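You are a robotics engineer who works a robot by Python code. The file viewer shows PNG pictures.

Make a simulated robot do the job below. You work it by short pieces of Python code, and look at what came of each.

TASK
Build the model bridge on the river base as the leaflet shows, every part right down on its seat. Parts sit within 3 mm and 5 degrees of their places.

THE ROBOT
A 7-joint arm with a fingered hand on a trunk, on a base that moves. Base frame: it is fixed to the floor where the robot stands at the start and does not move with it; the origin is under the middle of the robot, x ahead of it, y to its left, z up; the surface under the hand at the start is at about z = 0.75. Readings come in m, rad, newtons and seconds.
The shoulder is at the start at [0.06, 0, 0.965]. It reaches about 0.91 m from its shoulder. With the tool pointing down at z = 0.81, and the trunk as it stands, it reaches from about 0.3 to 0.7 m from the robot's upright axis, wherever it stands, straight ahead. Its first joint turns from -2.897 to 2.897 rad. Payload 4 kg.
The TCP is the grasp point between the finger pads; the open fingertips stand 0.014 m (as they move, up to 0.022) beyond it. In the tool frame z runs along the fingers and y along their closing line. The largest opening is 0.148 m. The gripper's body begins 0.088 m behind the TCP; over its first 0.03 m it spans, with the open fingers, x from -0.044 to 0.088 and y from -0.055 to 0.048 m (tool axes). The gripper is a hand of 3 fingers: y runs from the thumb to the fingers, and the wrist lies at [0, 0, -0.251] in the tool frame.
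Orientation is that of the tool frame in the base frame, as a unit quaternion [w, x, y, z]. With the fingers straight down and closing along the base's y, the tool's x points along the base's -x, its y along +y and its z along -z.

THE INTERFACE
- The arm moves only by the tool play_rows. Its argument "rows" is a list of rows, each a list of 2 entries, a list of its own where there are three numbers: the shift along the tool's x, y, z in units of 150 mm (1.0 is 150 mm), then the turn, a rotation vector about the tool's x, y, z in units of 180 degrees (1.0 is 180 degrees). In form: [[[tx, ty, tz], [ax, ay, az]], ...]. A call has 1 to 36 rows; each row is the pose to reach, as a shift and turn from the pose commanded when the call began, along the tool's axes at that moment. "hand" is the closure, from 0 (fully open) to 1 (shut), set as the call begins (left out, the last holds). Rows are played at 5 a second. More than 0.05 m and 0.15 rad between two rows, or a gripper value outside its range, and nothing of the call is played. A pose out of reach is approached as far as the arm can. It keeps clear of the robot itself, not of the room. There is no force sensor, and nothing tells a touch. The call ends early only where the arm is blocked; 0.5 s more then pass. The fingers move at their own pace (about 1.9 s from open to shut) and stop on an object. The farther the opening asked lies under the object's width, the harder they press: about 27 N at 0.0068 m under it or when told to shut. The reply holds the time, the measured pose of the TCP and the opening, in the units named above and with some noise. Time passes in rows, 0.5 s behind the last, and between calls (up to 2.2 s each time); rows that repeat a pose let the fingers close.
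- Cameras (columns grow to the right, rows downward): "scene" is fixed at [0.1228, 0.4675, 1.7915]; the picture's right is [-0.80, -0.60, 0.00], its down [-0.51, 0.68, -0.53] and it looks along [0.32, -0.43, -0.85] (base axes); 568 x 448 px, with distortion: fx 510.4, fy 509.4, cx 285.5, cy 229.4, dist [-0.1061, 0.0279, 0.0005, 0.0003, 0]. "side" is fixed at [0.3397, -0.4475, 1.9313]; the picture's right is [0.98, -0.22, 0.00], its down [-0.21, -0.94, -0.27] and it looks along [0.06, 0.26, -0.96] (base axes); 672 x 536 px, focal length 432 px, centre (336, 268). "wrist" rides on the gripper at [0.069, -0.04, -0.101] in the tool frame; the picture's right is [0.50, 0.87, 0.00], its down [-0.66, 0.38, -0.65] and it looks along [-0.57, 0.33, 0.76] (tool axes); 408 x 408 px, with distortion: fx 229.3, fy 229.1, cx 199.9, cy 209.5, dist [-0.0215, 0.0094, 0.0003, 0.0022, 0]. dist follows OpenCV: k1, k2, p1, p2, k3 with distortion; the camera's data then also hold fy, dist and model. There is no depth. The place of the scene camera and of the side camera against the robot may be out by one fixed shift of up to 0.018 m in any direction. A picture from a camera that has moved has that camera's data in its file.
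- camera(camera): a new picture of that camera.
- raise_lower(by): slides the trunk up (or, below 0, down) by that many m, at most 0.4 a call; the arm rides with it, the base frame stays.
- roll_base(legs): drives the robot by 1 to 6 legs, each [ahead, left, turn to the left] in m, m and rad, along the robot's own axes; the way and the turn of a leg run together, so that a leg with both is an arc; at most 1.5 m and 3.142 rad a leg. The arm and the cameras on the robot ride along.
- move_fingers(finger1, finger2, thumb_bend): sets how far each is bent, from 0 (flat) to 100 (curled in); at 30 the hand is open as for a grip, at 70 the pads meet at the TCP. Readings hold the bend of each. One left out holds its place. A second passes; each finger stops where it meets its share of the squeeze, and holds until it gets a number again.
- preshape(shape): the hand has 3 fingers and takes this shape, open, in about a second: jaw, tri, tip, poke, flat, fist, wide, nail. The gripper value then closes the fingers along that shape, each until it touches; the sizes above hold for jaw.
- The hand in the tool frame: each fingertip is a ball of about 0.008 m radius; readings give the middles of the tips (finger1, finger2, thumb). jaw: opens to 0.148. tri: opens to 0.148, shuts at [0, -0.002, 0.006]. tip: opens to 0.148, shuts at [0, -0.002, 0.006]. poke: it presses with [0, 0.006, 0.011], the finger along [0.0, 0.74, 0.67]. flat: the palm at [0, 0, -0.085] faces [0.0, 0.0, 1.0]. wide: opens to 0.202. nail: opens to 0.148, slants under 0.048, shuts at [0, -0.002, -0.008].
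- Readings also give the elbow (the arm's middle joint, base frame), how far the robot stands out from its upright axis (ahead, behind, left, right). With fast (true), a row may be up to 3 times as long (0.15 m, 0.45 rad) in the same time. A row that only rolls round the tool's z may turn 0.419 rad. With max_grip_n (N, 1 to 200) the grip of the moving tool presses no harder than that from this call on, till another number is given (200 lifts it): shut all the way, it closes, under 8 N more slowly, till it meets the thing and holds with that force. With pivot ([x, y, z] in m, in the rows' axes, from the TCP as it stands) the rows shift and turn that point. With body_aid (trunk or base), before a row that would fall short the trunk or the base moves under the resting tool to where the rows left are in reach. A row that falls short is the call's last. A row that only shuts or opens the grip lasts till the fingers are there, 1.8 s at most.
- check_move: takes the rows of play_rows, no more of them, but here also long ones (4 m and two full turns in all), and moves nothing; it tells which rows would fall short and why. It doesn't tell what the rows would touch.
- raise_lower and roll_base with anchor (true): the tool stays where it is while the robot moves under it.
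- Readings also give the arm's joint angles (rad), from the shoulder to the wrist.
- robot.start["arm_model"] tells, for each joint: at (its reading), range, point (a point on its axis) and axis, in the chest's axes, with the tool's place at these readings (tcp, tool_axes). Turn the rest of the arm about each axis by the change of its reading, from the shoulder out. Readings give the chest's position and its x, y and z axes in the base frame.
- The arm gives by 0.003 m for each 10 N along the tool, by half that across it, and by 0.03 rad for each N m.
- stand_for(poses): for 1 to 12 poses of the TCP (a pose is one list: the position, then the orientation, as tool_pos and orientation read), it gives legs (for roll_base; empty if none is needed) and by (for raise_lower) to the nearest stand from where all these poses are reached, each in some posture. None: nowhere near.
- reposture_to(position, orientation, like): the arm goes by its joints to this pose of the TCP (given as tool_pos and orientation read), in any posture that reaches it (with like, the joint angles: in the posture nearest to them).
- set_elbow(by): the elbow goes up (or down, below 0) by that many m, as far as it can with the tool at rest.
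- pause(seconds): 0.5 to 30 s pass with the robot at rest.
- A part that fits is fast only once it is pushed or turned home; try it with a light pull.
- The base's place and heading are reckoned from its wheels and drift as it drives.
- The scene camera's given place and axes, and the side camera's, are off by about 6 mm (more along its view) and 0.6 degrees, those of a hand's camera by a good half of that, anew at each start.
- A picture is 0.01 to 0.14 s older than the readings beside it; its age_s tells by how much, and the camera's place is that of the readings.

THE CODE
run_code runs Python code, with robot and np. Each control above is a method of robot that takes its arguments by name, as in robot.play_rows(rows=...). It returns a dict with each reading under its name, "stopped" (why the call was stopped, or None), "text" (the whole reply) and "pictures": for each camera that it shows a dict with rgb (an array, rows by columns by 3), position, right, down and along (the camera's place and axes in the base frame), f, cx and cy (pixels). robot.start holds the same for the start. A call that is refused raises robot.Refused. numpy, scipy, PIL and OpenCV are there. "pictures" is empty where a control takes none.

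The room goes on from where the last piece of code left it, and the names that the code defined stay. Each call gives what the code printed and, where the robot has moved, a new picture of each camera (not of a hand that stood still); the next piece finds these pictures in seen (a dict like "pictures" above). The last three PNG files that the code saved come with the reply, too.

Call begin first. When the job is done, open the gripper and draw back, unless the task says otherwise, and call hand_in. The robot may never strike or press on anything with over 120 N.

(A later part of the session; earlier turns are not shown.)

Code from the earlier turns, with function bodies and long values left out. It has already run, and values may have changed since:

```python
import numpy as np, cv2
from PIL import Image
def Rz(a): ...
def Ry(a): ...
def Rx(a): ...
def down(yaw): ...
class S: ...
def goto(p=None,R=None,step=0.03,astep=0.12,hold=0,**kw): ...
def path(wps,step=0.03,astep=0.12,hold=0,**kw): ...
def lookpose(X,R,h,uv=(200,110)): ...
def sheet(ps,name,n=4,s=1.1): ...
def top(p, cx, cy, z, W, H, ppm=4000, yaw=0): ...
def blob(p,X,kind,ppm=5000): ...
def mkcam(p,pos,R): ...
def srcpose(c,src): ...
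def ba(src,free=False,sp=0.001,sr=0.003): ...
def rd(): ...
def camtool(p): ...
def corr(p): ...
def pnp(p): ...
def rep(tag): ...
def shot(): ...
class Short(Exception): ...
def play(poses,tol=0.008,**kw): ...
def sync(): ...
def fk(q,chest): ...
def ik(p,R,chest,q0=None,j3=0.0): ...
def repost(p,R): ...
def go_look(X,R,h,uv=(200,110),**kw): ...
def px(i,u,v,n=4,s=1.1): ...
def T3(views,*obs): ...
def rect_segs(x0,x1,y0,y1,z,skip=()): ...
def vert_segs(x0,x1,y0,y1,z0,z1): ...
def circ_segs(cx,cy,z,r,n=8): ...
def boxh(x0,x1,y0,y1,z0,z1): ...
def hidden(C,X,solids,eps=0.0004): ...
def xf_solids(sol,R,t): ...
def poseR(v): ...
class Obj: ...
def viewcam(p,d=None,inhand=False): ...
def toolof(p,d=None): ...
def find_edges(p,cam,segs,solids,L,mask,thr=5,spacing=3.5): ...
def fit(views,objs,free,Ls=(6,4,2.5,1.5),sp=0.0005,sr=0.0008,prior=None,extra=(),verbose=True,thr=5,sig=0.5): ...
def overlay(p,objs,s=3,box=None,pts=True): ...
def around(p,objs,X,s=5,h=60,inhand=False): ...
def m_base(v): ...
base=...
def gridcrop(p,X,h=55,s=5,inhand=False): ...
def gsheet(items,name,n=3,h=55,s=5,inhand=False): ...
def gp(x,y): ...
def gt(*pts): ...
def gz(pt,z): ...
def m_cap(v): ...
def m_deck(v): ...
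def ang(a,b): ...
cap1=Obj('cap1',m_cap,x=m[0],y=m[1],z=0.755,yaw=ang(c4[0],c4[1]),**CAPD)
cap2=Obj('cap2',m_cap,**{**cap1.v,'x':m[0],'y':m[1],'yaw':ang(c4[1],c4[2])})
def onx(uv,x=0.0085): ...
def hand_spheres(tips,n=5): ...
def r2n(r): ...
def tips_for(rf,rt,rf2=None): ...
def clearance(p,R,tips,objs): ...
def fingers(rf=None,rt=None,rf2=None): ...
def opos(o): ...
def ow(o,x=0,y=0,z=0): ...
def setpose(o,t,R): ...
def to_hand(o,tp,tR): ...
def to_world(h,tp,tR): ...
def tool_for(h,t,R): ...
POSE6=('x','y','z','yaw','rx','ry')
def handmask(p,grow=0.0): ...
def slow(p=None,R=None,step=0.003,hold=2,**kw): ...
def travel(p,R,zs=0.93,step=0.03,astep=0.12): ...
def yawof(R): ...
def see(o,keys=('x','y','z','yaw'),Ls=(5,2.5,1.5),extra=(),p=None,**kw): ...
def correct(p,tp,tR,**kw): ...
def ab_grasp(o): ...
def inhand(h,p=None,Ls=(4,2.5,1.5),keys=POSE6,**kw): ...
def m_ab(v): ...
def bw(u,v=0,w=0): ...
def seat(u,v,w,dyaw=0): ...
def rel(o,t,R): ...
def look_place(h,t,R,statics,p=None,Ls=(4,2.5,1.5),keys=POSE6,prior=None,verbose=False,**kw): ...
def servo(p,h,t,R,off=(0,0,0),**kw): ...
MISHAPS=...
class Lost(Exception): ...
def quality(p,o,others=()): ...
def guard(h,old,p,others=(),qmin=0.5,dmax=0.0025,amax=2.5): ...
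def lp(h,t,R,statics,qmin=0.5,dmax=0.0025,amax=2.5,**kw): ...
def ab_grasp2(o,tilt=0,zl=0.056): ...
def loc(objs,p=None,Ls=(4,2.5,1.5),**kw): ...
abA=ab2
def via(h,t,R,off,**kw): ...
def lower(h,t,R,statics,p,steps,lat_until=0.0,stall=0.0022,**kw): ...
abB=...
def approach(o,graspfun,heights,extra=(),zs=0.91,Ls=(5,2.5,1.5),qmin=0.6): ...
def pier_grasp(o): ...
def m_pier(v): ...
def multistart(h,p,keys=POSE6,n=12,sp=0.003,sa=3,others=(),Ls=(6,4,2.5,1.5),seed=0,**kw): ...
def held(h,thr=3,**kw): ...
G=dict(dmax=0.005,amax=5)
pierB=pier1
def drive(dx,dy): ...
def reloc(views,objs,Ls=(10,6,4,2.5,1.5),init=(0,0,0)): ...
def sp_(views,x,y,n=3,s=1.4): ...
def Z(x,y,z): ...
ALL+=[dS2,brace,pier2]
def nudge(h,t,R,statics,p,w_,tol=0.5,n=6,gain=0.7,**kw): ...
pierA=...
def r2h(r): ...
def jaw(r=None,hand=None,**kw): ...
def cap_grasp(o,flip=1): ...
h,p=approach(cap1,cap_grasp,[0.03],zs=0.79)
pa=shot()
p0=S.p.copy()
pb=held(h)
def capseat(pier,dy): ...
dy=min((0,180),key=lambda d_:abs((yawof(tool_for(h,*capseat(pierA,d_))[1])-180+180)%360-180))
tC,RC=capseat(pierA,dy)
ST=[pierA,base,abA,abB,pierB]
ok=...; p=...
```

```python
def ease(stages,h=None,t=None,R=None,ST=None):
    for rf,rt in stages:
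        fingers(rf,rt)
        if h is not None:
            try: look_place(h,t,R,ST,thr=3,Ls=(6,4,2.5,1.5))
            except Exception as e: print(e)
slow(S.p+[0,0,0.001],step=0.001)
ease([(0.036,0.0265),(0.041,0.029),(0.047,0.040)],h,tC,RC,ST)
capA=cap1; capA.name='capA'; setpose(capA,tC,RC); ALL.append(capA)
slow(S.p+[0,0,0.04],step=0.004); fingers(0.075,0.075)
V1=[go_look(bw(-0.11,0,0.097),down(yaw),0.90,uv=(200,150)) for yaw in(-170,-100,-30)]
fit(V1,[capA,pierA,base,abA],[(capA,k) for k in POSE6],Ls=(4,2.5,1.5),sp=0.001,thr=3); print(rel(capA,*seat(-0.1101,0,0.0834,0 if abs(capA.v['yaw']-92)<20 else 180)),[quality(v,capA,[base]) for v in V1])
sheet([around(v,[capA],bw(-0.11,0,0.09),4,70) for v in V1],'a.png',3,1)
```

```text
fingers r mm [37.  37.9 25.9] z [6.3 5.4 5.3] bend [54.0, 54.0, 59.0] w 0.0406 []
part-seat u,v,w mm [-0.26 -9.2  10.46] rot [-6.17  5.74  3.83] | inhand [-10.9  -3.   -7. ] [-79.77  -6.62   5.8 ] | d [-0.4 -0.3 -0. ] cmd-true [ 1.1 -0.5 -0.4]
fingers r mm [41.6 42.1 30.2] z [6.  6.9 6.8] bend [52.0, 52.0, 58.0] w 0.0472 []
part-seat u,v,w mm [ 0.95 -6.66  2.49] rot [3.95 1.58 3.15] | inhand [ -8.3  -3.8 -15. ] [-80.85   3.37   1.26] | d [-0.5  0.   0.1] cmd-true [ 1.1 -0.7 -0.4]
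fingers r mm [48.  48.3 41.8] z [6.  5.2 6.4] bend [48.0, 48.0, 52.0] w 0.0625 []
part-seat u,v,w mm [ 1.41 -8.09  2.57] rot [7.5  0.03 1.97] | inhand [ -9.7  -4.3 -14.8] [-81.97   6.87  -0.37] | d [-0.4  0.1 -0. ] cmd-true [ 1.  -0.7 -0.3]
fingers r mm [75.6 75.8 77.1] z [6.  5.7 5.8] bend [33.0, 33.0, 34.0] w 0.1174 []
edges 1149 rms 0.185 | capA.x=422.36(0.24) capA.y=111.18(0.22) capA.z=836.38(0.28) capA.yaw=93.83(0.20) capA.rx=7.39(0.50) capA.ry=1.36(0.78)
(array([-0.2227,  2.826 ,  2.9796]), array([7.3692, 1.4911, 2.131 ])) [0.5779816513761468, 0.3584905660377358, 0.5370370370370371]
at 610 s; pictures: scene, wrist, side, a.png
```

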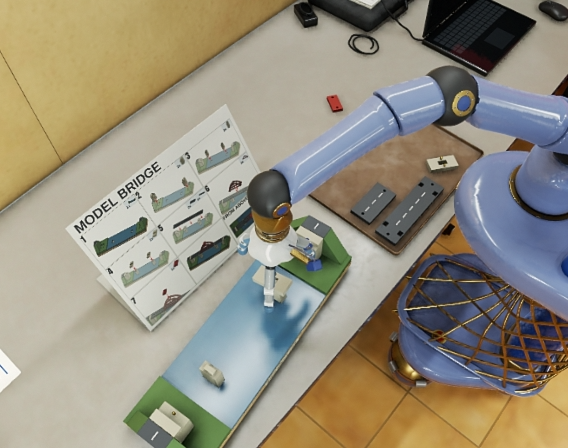

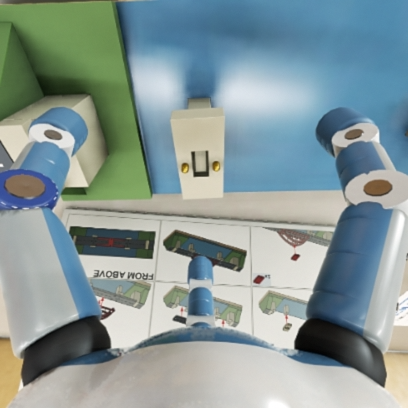

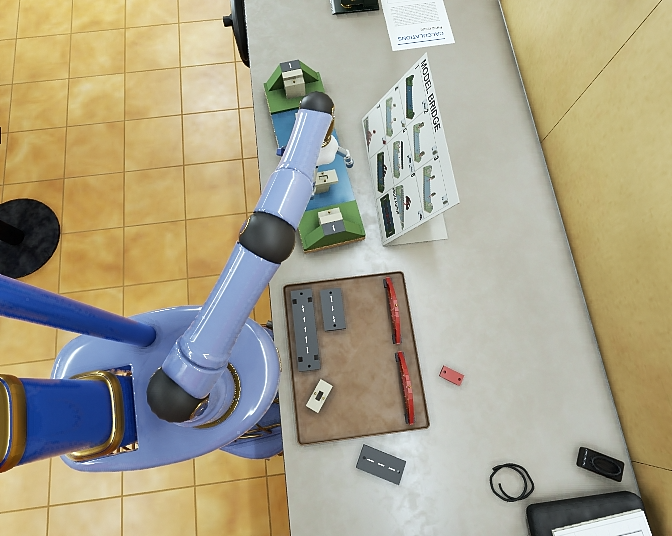

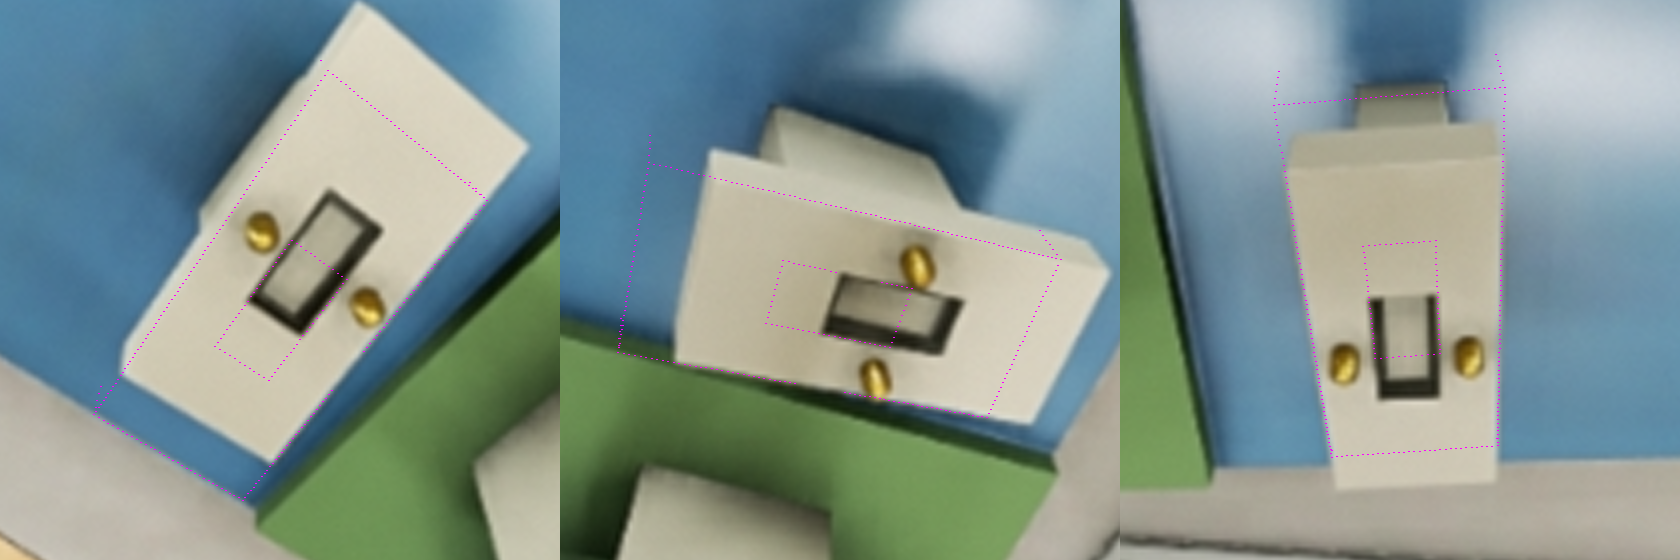

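```python
MISHAPS.append('on letting go of cap A, cap and pier A were dragged into a 7 deg lean; pressed back')
Rt=Rz(base.v['yaw'])@Rx(7.4)
setpose(capA,bw(-0.1101,-0.008,0.0855),Rt); setpose(pierA,bw(-0.1101,0,0.024),Rt); capA.v['bottom']=1
fit(V1,[capA,pierA,base,abA],[(o,k) for o in(capA,pierA) for k in POSE6],Ls=(5,4,2.5,1.5),sp=0.001,thr=3,prior={('pierA','z'):0.001,('pierA','yaw'):1,('pierA','ry'):1})
print(rel(capA,*seat(-0.1101,0,0.0834,0)),rel(pierA,*seat(-0.1101,0,0.0214,0)),[quality(v,capA,[base]) for v in V1])
sheet([around(v,[capA,pierA],bw(-0.11,-0.005,0.08),4,70) for v in V1],'a.png',3,1)
```

```text
edges 1354 rms 0.187 | capA.x=433.03(0.07) capA.y=112.25(0.10) capA.z=835.32(0.13) capA.yaw=93.77(0.10) capA.rx=7.65(0.21) capA.ry=0.22(0.38) pierA.x=423.86(0.86) pierA.y=111.91(0.42) pierA.z=774.00(1.00) pierA.yaw=92.15(0.59) pierA.rx=8.37(2.14) pierA.ry=0.20(0.97)
(array([ 0.5164, -7.8687,  1.9219]), array([7.65  , 0.3494, 2.0004])) (array([0.462 , 1.2993, 2.5999]), array([8.3643, 0.2289, 0.3793])) [0.852112676056338, 0.8391608391608392, 0.9739130434782609]
at 610 s; pictures: a.png
```

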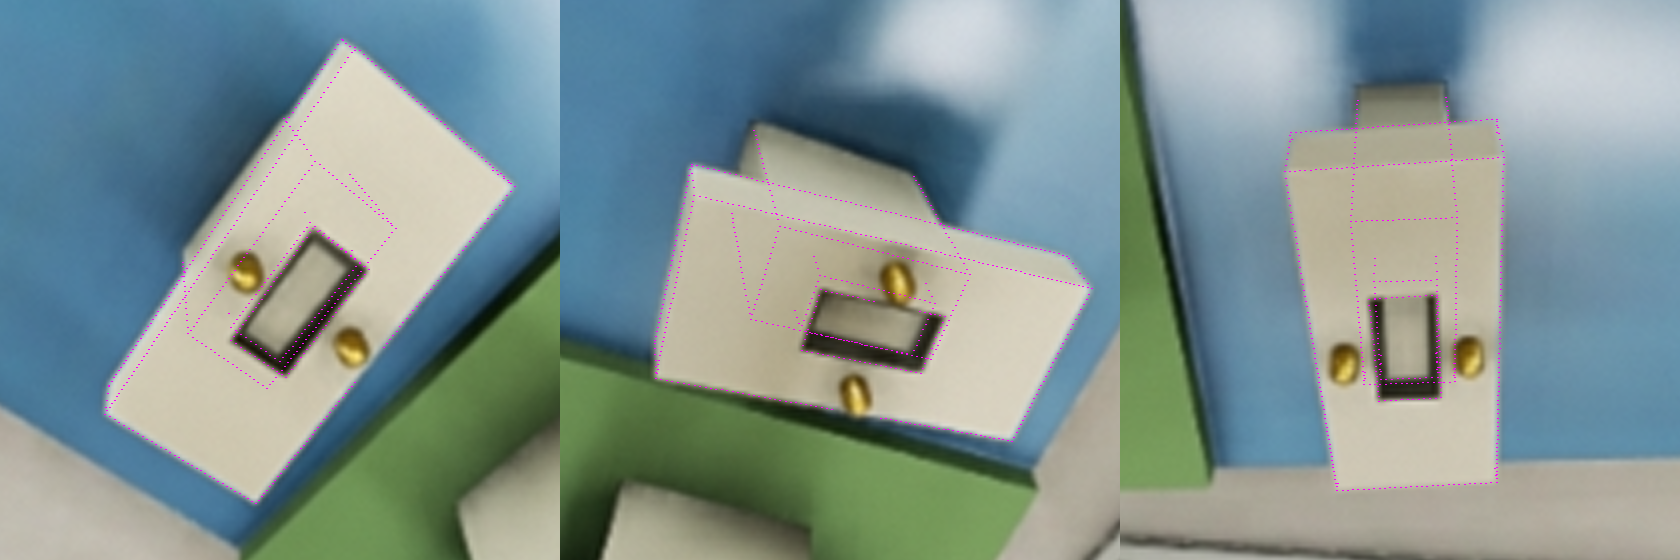

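```python
def press_pose(X,yaw,rt=0.050):
    R=down(yaw); return np.array(X)+[0,0,0.007]-R@np.array([0,-rt,0.006]),R
fingers(0.075,0.050); rt_=-S.last['fingertips'][2][1]
X=ow(capA,0,0.018,0.014); tp,tR=press_pose(X,92,rt_)
travel(tp+[0,0,0.02],tR,zs=0.90)
p=loc([capA,pierA,base,abA],thr=3); correct(p,tp+[0,0,0.003],tR)
def track(o,others,t,R,p=None,**kw):
    p=p or shot(); fit([p],[o]+list(others),[(o,k) for k in POSE6],Ls=(6,4,2.5,1.5),sp=0.002,sr=0.002,thr=3,verbose=False,**kw)
    d,a=rel(o,t,R); print(o.name,d.round(2),a.round(2),'q',round(quality(p,o,others),2),'cmd-true',((S.p-toolof(p,p['d'])[0])*1000).round(1),'thumb',S.last['fingertips'][2]); return p
tCA,RCA=seat(-0.1101,0,0.0832,0)
PP=[track(capA,[base,abA],tCA,RCA)]
for k in range(3):
    slow(S.p+Rz(base.v['yaw'])@[0,0.0015*(k>0),-0.002],step=0.001); PP.append(track(capA,[base,abA],tCA,RCA))
sheet([overlay(x,[capA],3,(0,30,250,280)) for x in(PP[0],PP[-1])],'a.png',2,1)
```

```text
fingers r mm [75.6 75.8 48.3] z [6.  5.7 5.1] bend [33.0, 33.0, 42.0] w 0.0933 []
loc d [-1.1 -0.1 -0.2] [ 0.01 -0.03 -0.01] q 0.93
correct mm [  1.1  -1.  -16.1] deg [-0.16  0.16  0.06]
capA [ 0.88 -7.83  1.7 ] [ 7.2  -0.34  1.67] q 0.97 cmd-true [0.4 0.1 0.5] thumb [-0.0005, -0.0489, 0.0061]
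capA [ 0.97 -7.65 -0.7 ] [ 0.71 -0.8   2.14] q 0.61 cmd-true [0.8 0.2 0.6] thumb [-0.0005, -0.0489, 0.0061]
capA [ 0.88 -7.66 -0.68] [ 0.52 -0.81  2.03] q 0.61 cmd-true [ 0.7 -0.5 -0.7] thumb [-0.0005, -0.0489, 0.0061]
capA [ 0.92 -7.65 -0.69] [ 0.55 -0.78  2.07] q 0.6 cmd-true [ 0.8 -1.4 -0.7] thumb [-0.0005, -0.0489, 0.0061]
at 621 s; pictures: scene, wrist, side, a.png
```

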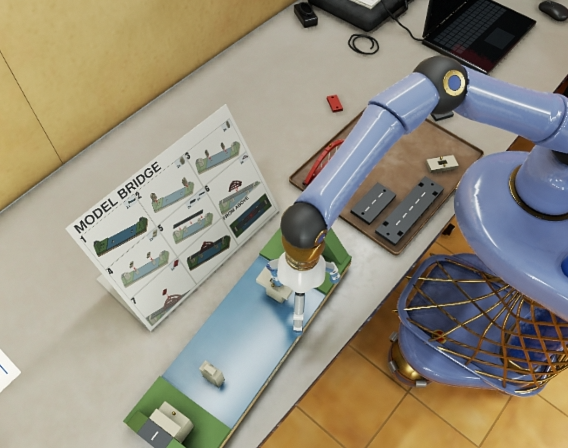

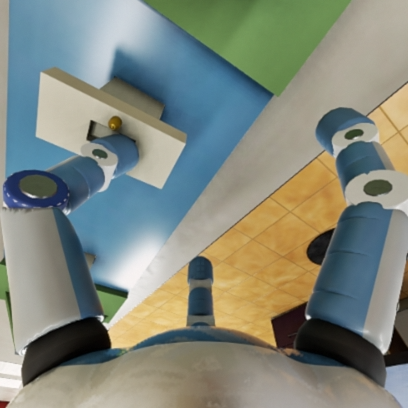

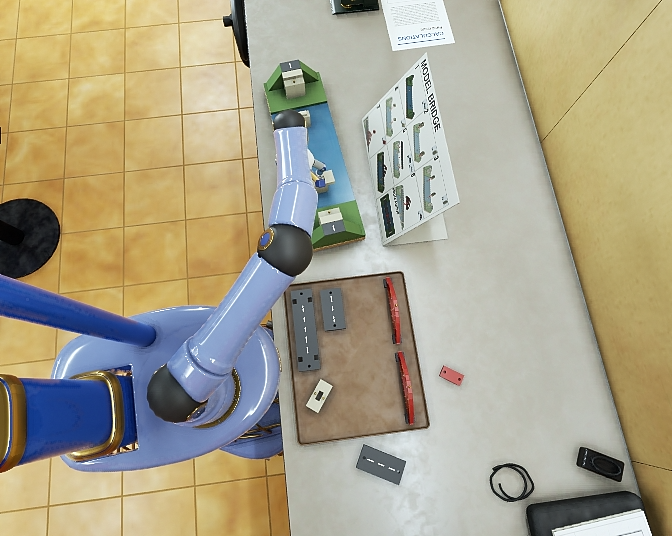

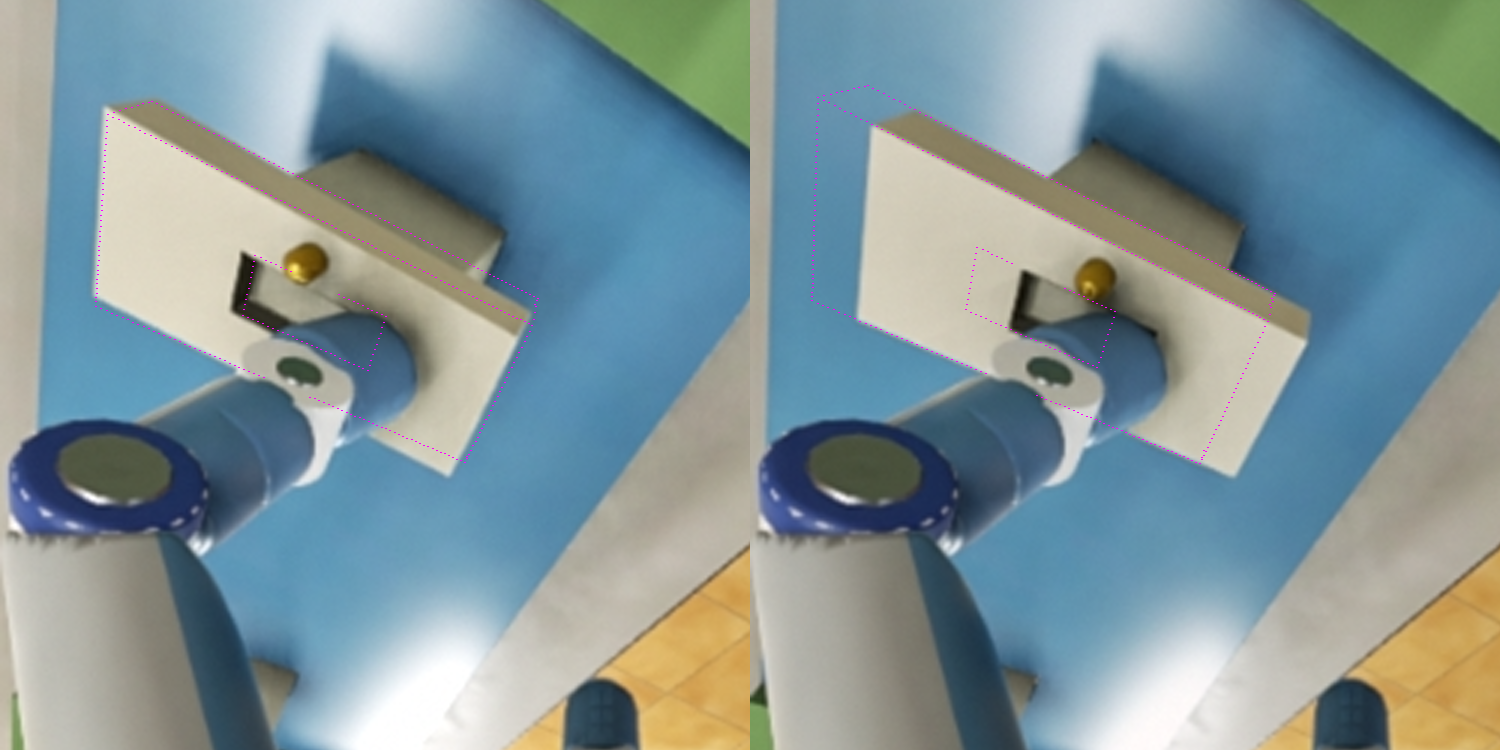

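```python
slow(S.p+[0,0,0.04],step=0.005); fingers(0.075,0.075)
setpose(capA,tCA,RCA); setpose(pierA,*seat(-0.1101,0,0.0212,0))
V1=[]
for yaw in(50,-30,-100):
    travel(lookpose(bw(-0.11,0,0.097),down(yaw),0.90,(200,150)),down(yaw),zs=0.90); V1.append(shot())
fit(V1,[capA,pierA,base,abA],[(capA,k) for k in POSE6],Ls=(4,2.5,1.5),sp=0.001,thr=3); print(rel(capA,tCA,RCA),[quality(v,capA,[base]) for v in V1])
sheet([around(v,[capA],bw(-0.11,0,0.09),4,70) for v in V1],'a.png',3,1)
```

```text
fingers r mm [75.6 75.8 75.7] z [6.  5.7 5.9] bend [33.0, 33.0, 34.0] w 0.1174 []
edges 1357 rms 0.165 | capA.x=424.79(0.07) capA.y=111.49(0.08) capA.z=833.36(0.12) capA.yaw=93.56(0.08) capA.rx=0.02(0.17) capA.ry=-0.42(0.27)
(array([0.0153, 0.3896, 0.1641]), array([ 0.023 , -0.4163,  1.7753])) [1.0, 0.975609756097561, 0.9029850746268657]
at 633 s; pictures: scene, wrist, side, a.png
```

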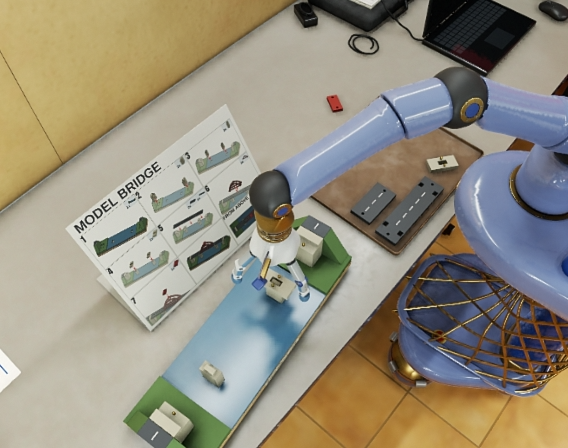

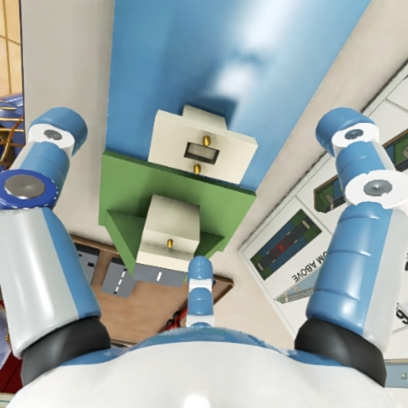

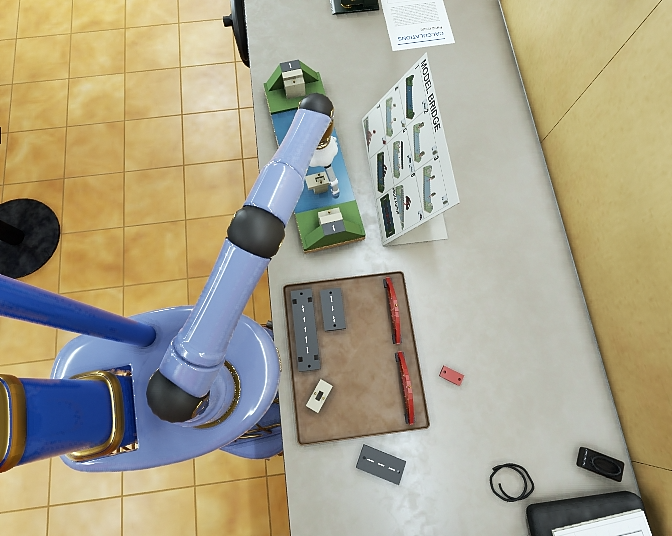

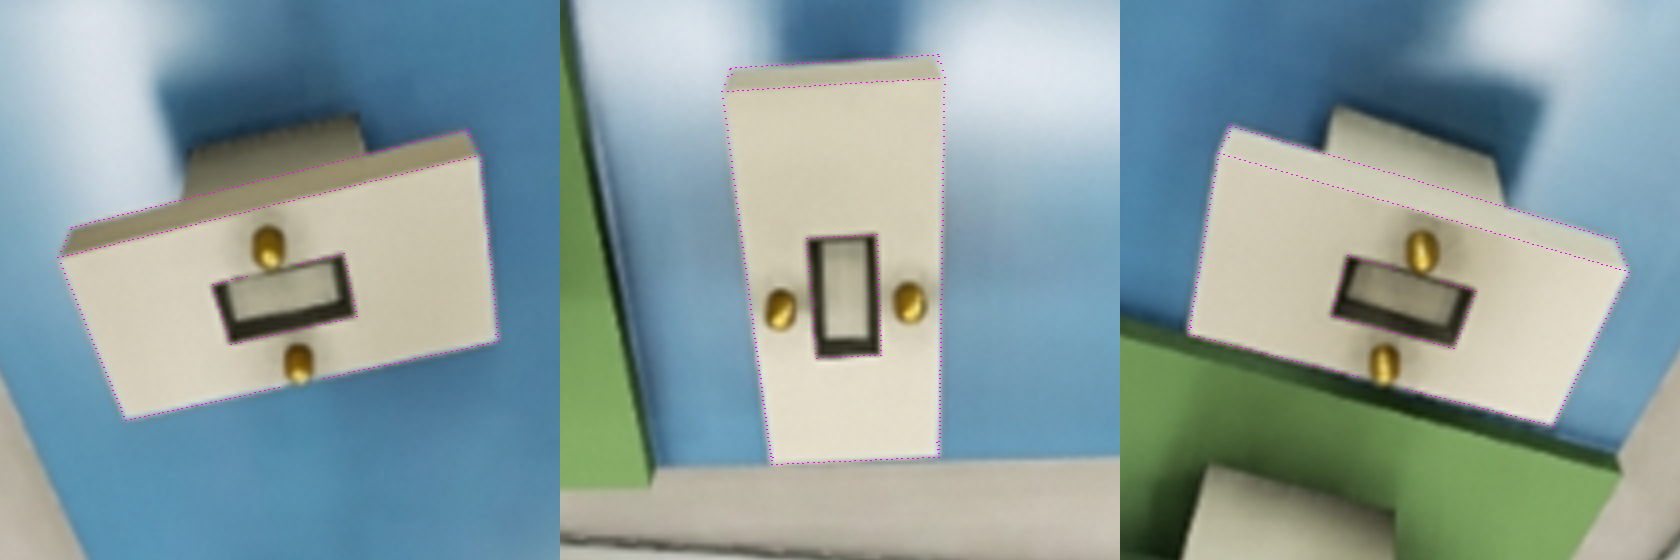

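```python
travel((0.42,-0.28,0.97),down(-60),zs=0.96)
drive(0.0,0.29)
V1=[]
for X,yaw,hh in [(bw(-0.11,0,0.06),-40,0.94),((0.35,-0.33,0.76),-60,0.92)]:
    travel(lookpose(X,down(yaw),hh,(200,120)),down(yaw),zs=0.92); V1.append(shot())
reloc(V1,ALL)
sheet([overlay(v,ALL,2) for v in V1],'a.png',2,1); print(S.last['joint angles'])
```

```text
None []
[-0.0029, -0.098, 0.002] [-0.0022, -0.0964, 1.0854] [0.4161 0.0093 0.969 ]
edges 745 rms 0.182 | W.x=308.92(0.37) W.y=-82.21(0.38) W.yaw=-0.00(0.04)
shift mm [-0.2  1.8  0. ] yaw -0.0 q [0.89, 0.91]
[0.935, 0.3, 0.283, 2.159, -0.126, 0.7, -1.094]
at 644 s; pictures: scene, wrist, side, a.png
```

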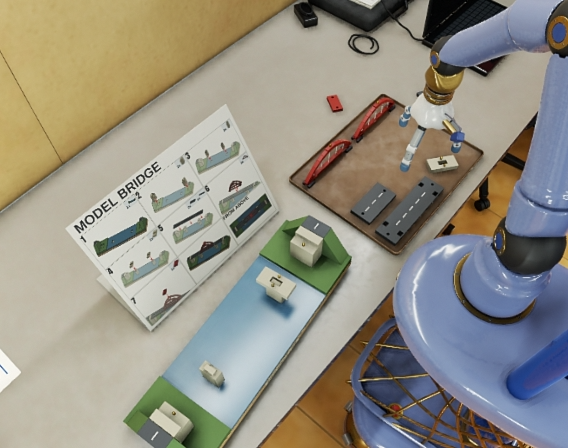

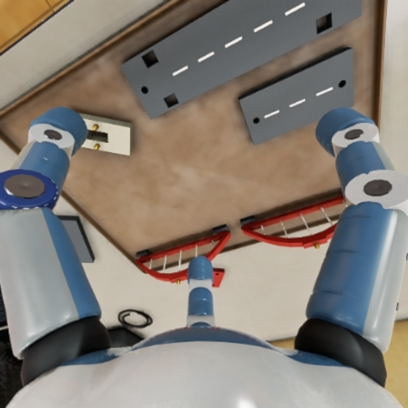

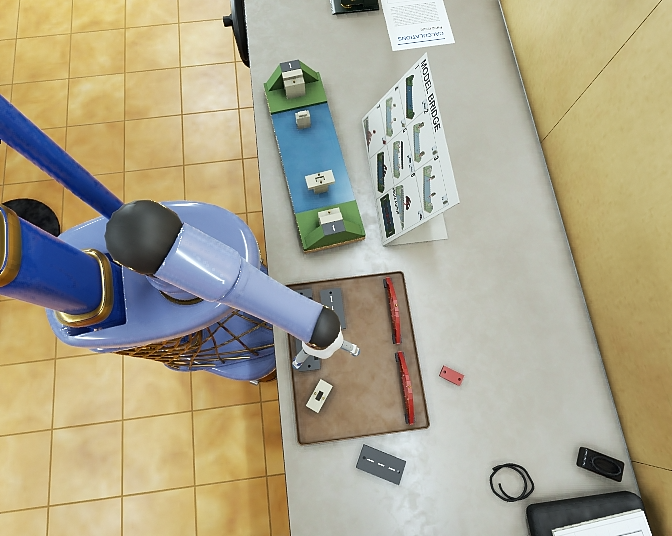

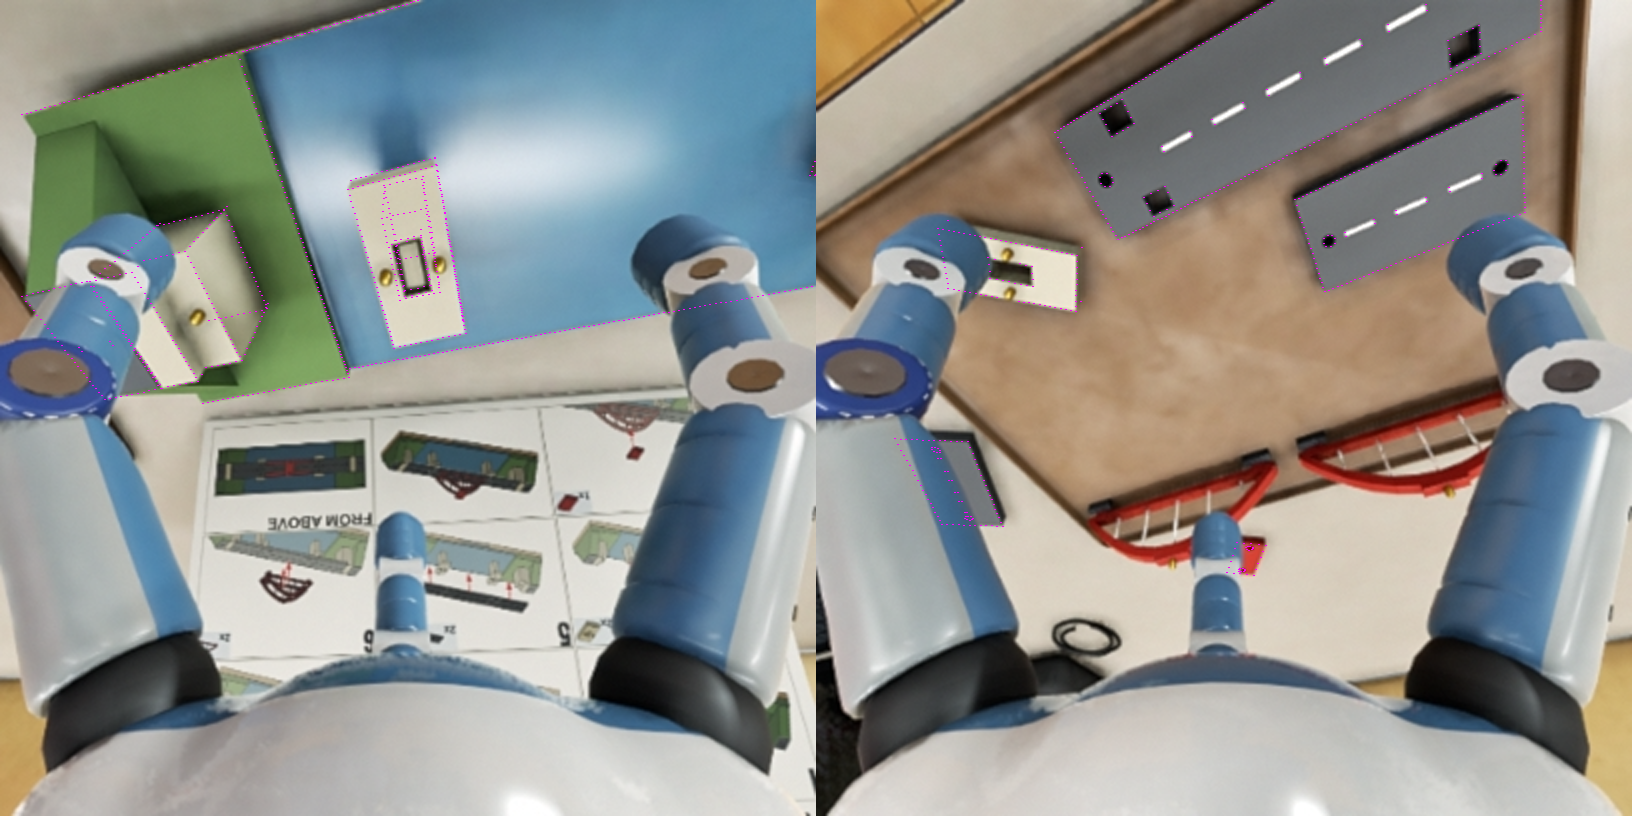

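```python
travel(cap_grasp(cap2)[0]+[0,0,0.07],cap_grasp(cap2)[1],zs=0.88); fingers(0.043,0.043)
h,p=approach(cap2,cap_grasp,[0.06,0.025],zs=0.82)
goto(hold=0,max_grip_n=7)
fingers(0.031,0.037); pa=shot(); multistart(h,pa,thr=3,n=2)
fingers(None,0.020); pa=shot(); multistart(h,pa,thr=3,n=5); print(S.last['fingertips'])
slow(S.p+[0,0,0.006],step=0.002); pb=shot(); multistart(h,pb,thr=3,n=3)
p0=S.p.copy()
path([(p0+[0,0,0.012],None),(p0+[0.012,0.0,0.012],None),(p0+[0.0,0,0.0],None),(p0+[0,0,0.012],None),(p0,None)],step=0.015,hold=10)
pb=held(h); print(S.last['fingertips'])
slow(S.p+[0,0,-0.006],step=0.002); pb=inhand(h,thr=3)
fingers(None,0.040); pc=shot(); multistart(h,pc,thr=3,n=5); print(S.last['fingertips'])
fingers(0.040,None); pc=shot(); multistart(h,pc,thr=3,n=3)
sheet([overlay(x,[h],5,(120,100,300,270)) for x in(pb,pc)],'a.png',2,1)
```

```text
fingers r mm [44.  42.3 44.4] z [6.2 5.6 5.6] bend [51.0, 51.0, 51.0] w 0.0605 []
edges 104 rms 0.241 | cap2.x=301.19(0.07) cap2.y=-446.39(0.12) cap2.z=752.39(0.29) cap2.yaw=138.08(0.15)
  quality 0.86
correct mm [  0.7   4.1 -34.8] deg [ 0.03 -0.17  0.05]
edges 116 rms 0.118 | cap2.x=301.95(0.05) cap2.y=-447.03(0.10) cap2.z=752.45(0.19) cap2.yaw=138.07(0.12)
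  quality 0.96
correct mm [  0.7  -1.7 -24.8] deg [-0.02 -0.15  0.03]
edges 133 rms 0.121 | cap2.x=302.08(0.04) cap2.y=-447.71(0.08) cap2.z=751.59(0.14) cap2.yaw=138.14(0.09)
  quality 0.98
inhand [ -0.5 -10.6 -16.3] [-89.98   0.19  -0.3 ] grasp err [ 1.1 -1.7  1.4]
fingers r mm [32.6 34.7 36.6] z [6.3 5.3 6.1] bend [57.0, 56.0, 54.0] w 0.0458 []
edges 115 rms 0.122 | cap2H.x=-0.21(0.20) cap2H.y=-9.09(0.17) cap2H.z=-16.49(0.28) cap2H.yaw=-89.44(0.11) cap2H.rx=0.28(0.26) cap2H.ry=-0.16(0.46)
quality 0.97
fingers r mm [30.  30.5 33.5] z [6.5 6.7 8.4] bend [58.0, 58.0, 59.0] w 0.041 []
edges 104 rms 0.135 | cap2H.x=-0.24(0.21) cap2H.y=-8.31(0.18) cap2H.z=-17.83(0.30) cap2H.yaw=-90.31(0.13) cap2H.rx=0.25(0.28) cap2H.ry=1.87(0.52)
quality 0.94
[[0.0251, 0.0164, 0.0065], [-0.0261, 0.0158, 0.0067], [-0.0002, -0.0335, 0.0084]]
edges 94 rms 0.134 | cap2H.x=-0.33(0.23) cap2H.y=-7.55(0.20) cap2H.z=-18.32(0.32) cap2H.yaw=-90.67(0.14) cap2H.rx=-0.13(0.30) cap2H.ry=3.51(0.54)
quality 0.9
edges 97 rms 0.171 | cap2H.x=-0.35(0.23) cap2H.y=-7.55(0.20) cap2H.z=-18.30(0.32) cap2H.yaw=-90.72(0.14) cap2H.rx=-0.17(0.30) cap2H.ry=3.49(0.54)
  fit quality 0.89 shift 0.0 mm 0.1 deg
[[0.0251, 0.0164, 0.0065], [-0.0261, 0.0158, 0.0067], [0.0003, -0.0318, 0.0087]]
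edges 100 rms 0.133 | cap2H.x=-0.33(0.23) cap2H.y=-7.48(0.19) cap2H.z=-18.08(0.32) cap2H.yaw=-90.71(0.13) cap2H.rx=0.03(0.29) cap2H.ry=2.90(0.52)
fingers r mm [30.3 30.2 52.9] z [5.8 6.2 7.7] bend [58.0, 58.0, 49.0] w 0.0579 []
edges 116 rms 0.109 | cap2H.x=-0.28(0.21) cap2H.y=-11.03(0.16) cap2H.z=-16.79(0.28) cap2H.yaw=-91.26(0.11) cap2H.rx=0.21(0.26) cap2H.ry=-0.02(0.47)
quality 0.98
[[0.026, 0.0155, 0.0058], [-0.0261, 0.0151, 0.0062], [-0.0004, -0.0529, 0.0077]]
fingers r mm [40.5 40.5 46.3] z [6.1 5.8 8.1] bend [52.0, 52.0, 52.0] w 0.0602 []
edges 132 rms 0.118 | cap2H.x=-0.26(0.18) cap2H.y=-10.76(0.15) cap2H.z=-17.07(0.25) cap2H.yaw=-91.27(0.10) cap2H.rx=0.27(0.23) cap2H.ry=0.06(0.44)
quality 0.99
at 668 s; pictures: scene, wrist, side, a.png
```

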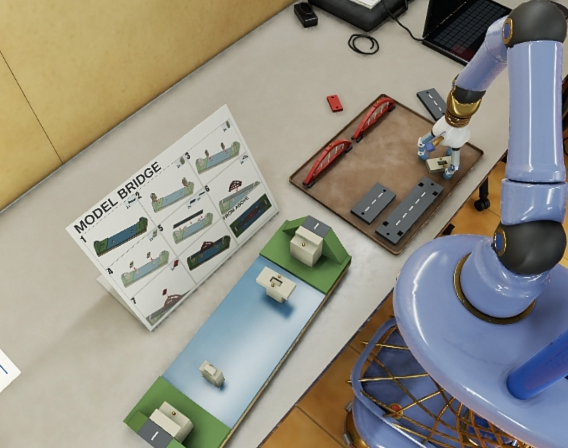

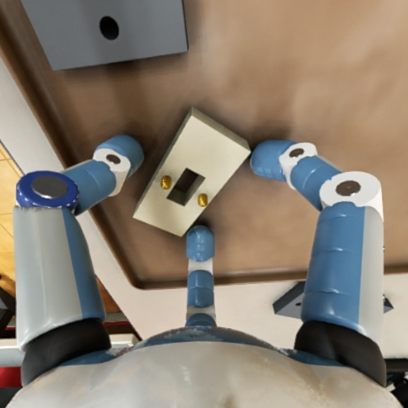

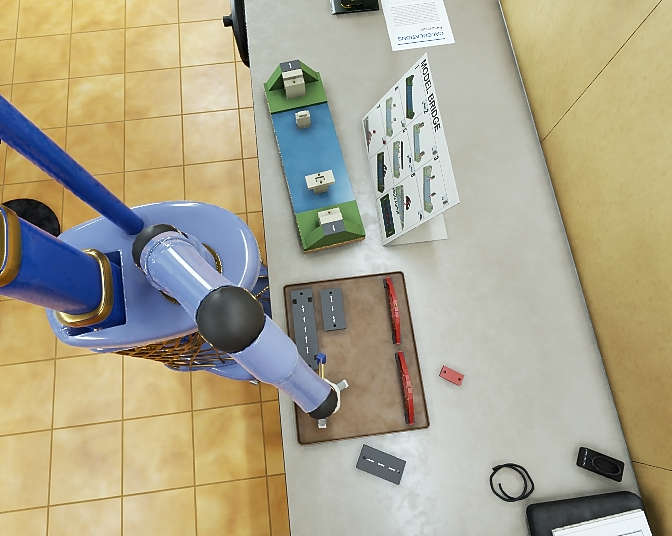

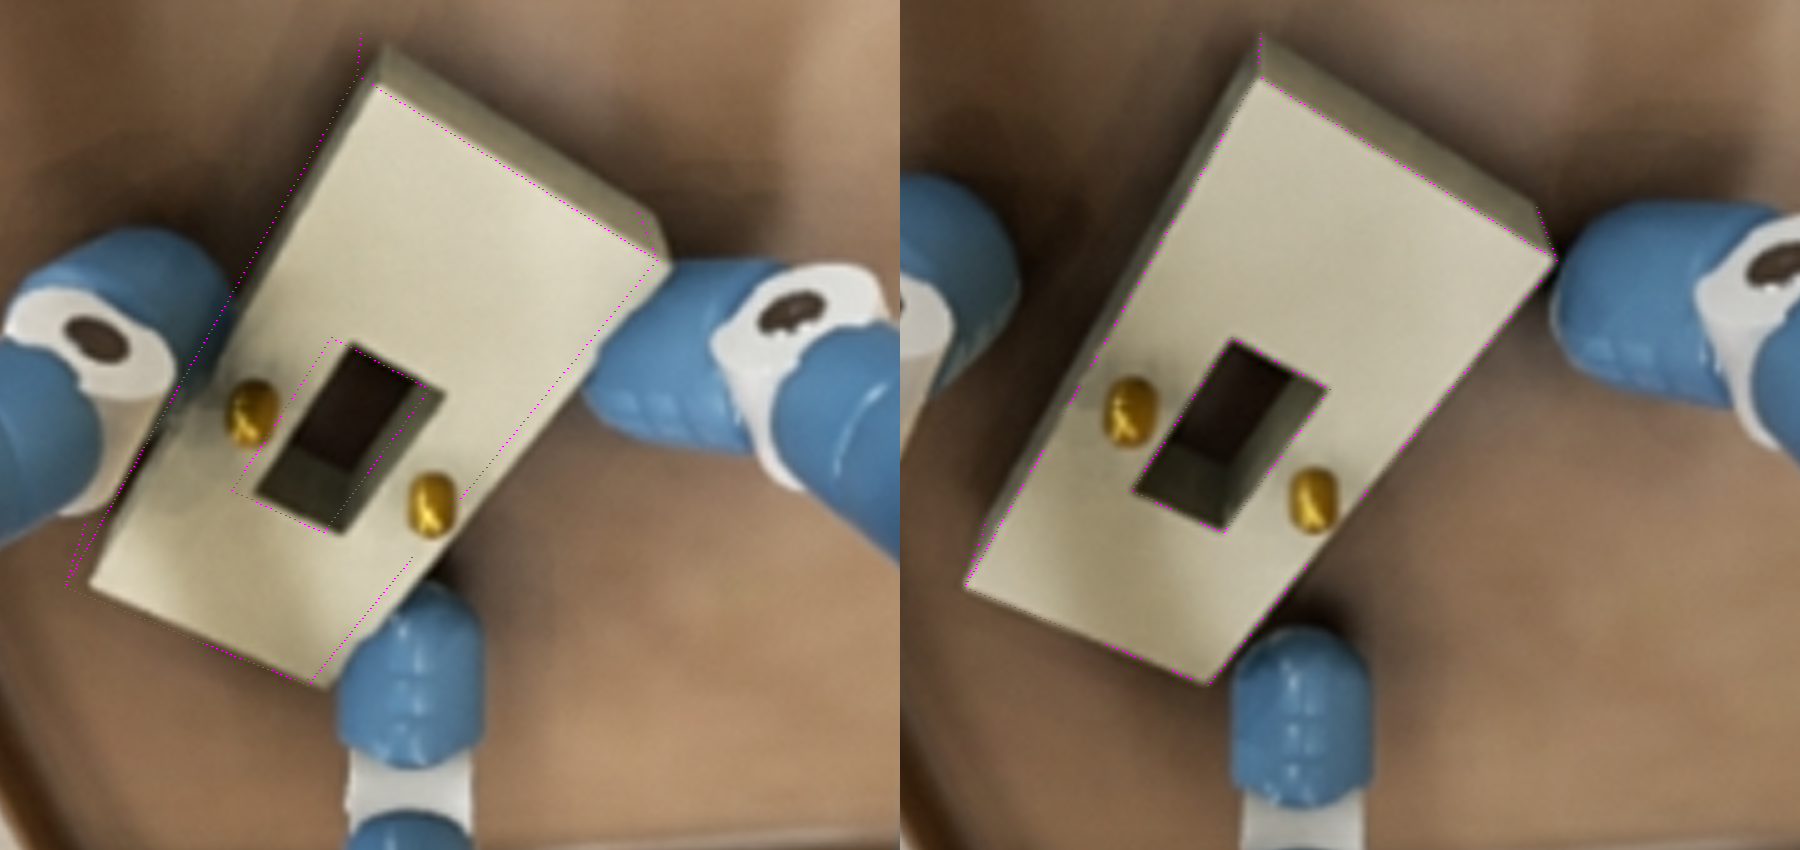

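```python
fingers(0.031,0.037)
fingers(None,0.020); pa=shot(); multistart(h,pa,thr=3,n=5); print(S.last['fingertips'])
slow(S.p+[0,0,0.008],step=0.002); h.v['bottom']=1; pb=shot(); multistart(h,pb,thr=3,n=3)
S.last=robot.pause(seconds=1.5); held(h); ALL.remove(cap2)
dy=min((0,180),key=lambda d_:abs((yawof(tool_for(h,*capseat(pierB,d_))[1])+180)%360-180))
tC,RC=capseat(pierB,dy); ST=[pierB,base,abA,abB,pierA,capA]
goto(np.r_[S.p[:2],0.83],step=0.01,hold=1); held(h)
goto((0.38,-0.2,0.91),down(-60),step=0.015,astep=0.08,hold=1); held(h)
via(h,tC,RC,(0,0,0.06),step=0.018,astep=0.08); print(S.last['joint angles'])
p=lp(h,tC,RC,ST,thr=3)
for off in [(0,0,0.025),(0,0,0.016)]:
    servo(p,h,tC,RC,off,step=0.003); p=lp(h,tC,RC,ST,thr=3)
Image.fromarray(overlay(p,[h,pierB,base],5,(90,50,310,270))).save('a.png')
```

```text
fingers r mm [33.  31.7 37.1] z [6.1 6.2 6.2] bend [57.0, 57.0, 54.0] w 0.0453 []
fingers r mm [32.4 32.2 32.9] z [6.4 6.3 8.3] bend [57.0, 57.0, 59.0] w 0.0413 []
edges 101 rms 0.118 | cap2H.x=-0.22(0.22) cap2H.y=-8.91(0.18) cap2H.z=-17.84(0.30) cap2H.yaw=-89.90(0.13) cap2H.rx=0.28(0.28) cap2H.ry=1.44(0.51)
quality 0.96
[[0.0285, 0.0155, 0.0064], [-0.0279, 0.0161, 0.0063], [-0.0001, -0.0329, 0.0083]]
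edges 127 rms 0.14 | cap2H.x=0.07(0.13) cap2H.y=-8.11(0.09) cap2H.z=-19.02(0.21) cap2H.yaw=-90.39(0.11) cap2H.rx=-0.18(0.21) cap2H.ry=3.27(0.33)
quality 0.9
edges 127 rms 0.142 | cap2H.x=0.05(0.13) cap2H.y=-8.18(0.09) cap2H.z=-19.08(0.21) cap2H.yaw=-90.38(0.11) cap2H.rx=-0.24(0.21) cap2H.ry=3.29(0.33)
  fit quality 0.91 shift 0.1 mm 0.1 deg
edges 131 rms 0.142 | cap2H.x=0.12(0.14) cap2H.y=-8.19(0.09) cap2H.z=-19.20(0.22) cap2H.yaw=-90.40(0.12) cap2H.rx=-0.13(0.22) cap2H.ry=3.22(0.34)
  fit quality 0.91 shift 0.1 mm 0.1 deg
edges 134 rms 0.202 | cap2H.x=0.12(0.14) cap2H.y=-8.00(0.12) cap2H.z=-19.22(0.24) cap2H.yaw=-90.24(0.13) cap2H.rx=-0.39(0.28) cap2H.ry=3.71(0.43)
  fit quality 0.86 shift 0.2 mm 0.6 deg
[-0.578, 0.911, 0.595, 1.23, -0.543, 1.197, -0.394]
part-seat u,v,w mm [-3.61 -0.48 58.26] rot [-0.08  0.11 -0.16] | inhand [  0.2  -8.1 -19.2] [-90.18  -0.45   3.37] | d [ 1.5 -1.4 -1.8] cmd-true [-0.5  3.6  1.7]
  fit quality 0.85 shift 0.1 mm 0.4 deg
correct mm [ -0.6   3.6 -33.2] deg [0.1  0.08 0.16]
part-seat u,v,w mm [ 0.71 -0.67 24.69] rot [0.08 0.27 0.05] | inhand [  0.1  -8.  -19.1] [-90.12  -0.38   3.48] | d [ 0.9 -0.3 -1.2] cmd-true [-1.3  2.8  2.2]
  fit quality 0.91 shift 0.1 mm 0.1 deg
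correct mm [-0.7 -0.8 -8.6] deg [ 0.27 -0.07 -0.05]
part-seat u,v,w mm [-0.16 -0.51 17.2 ] rot [0.04 0.27 0.05] | inhand [  0.2  -8.  -19.2] [-90.1   -0.36   3.5 ] | d [ 0.3 -0.4 -1.2] cmd-true [-1.8  2.9  0.9]
  fit quality 0.89 shift 0.2 mm 0.0 deg
at 691 s; pictures: scene, wrist, side, a.png
```

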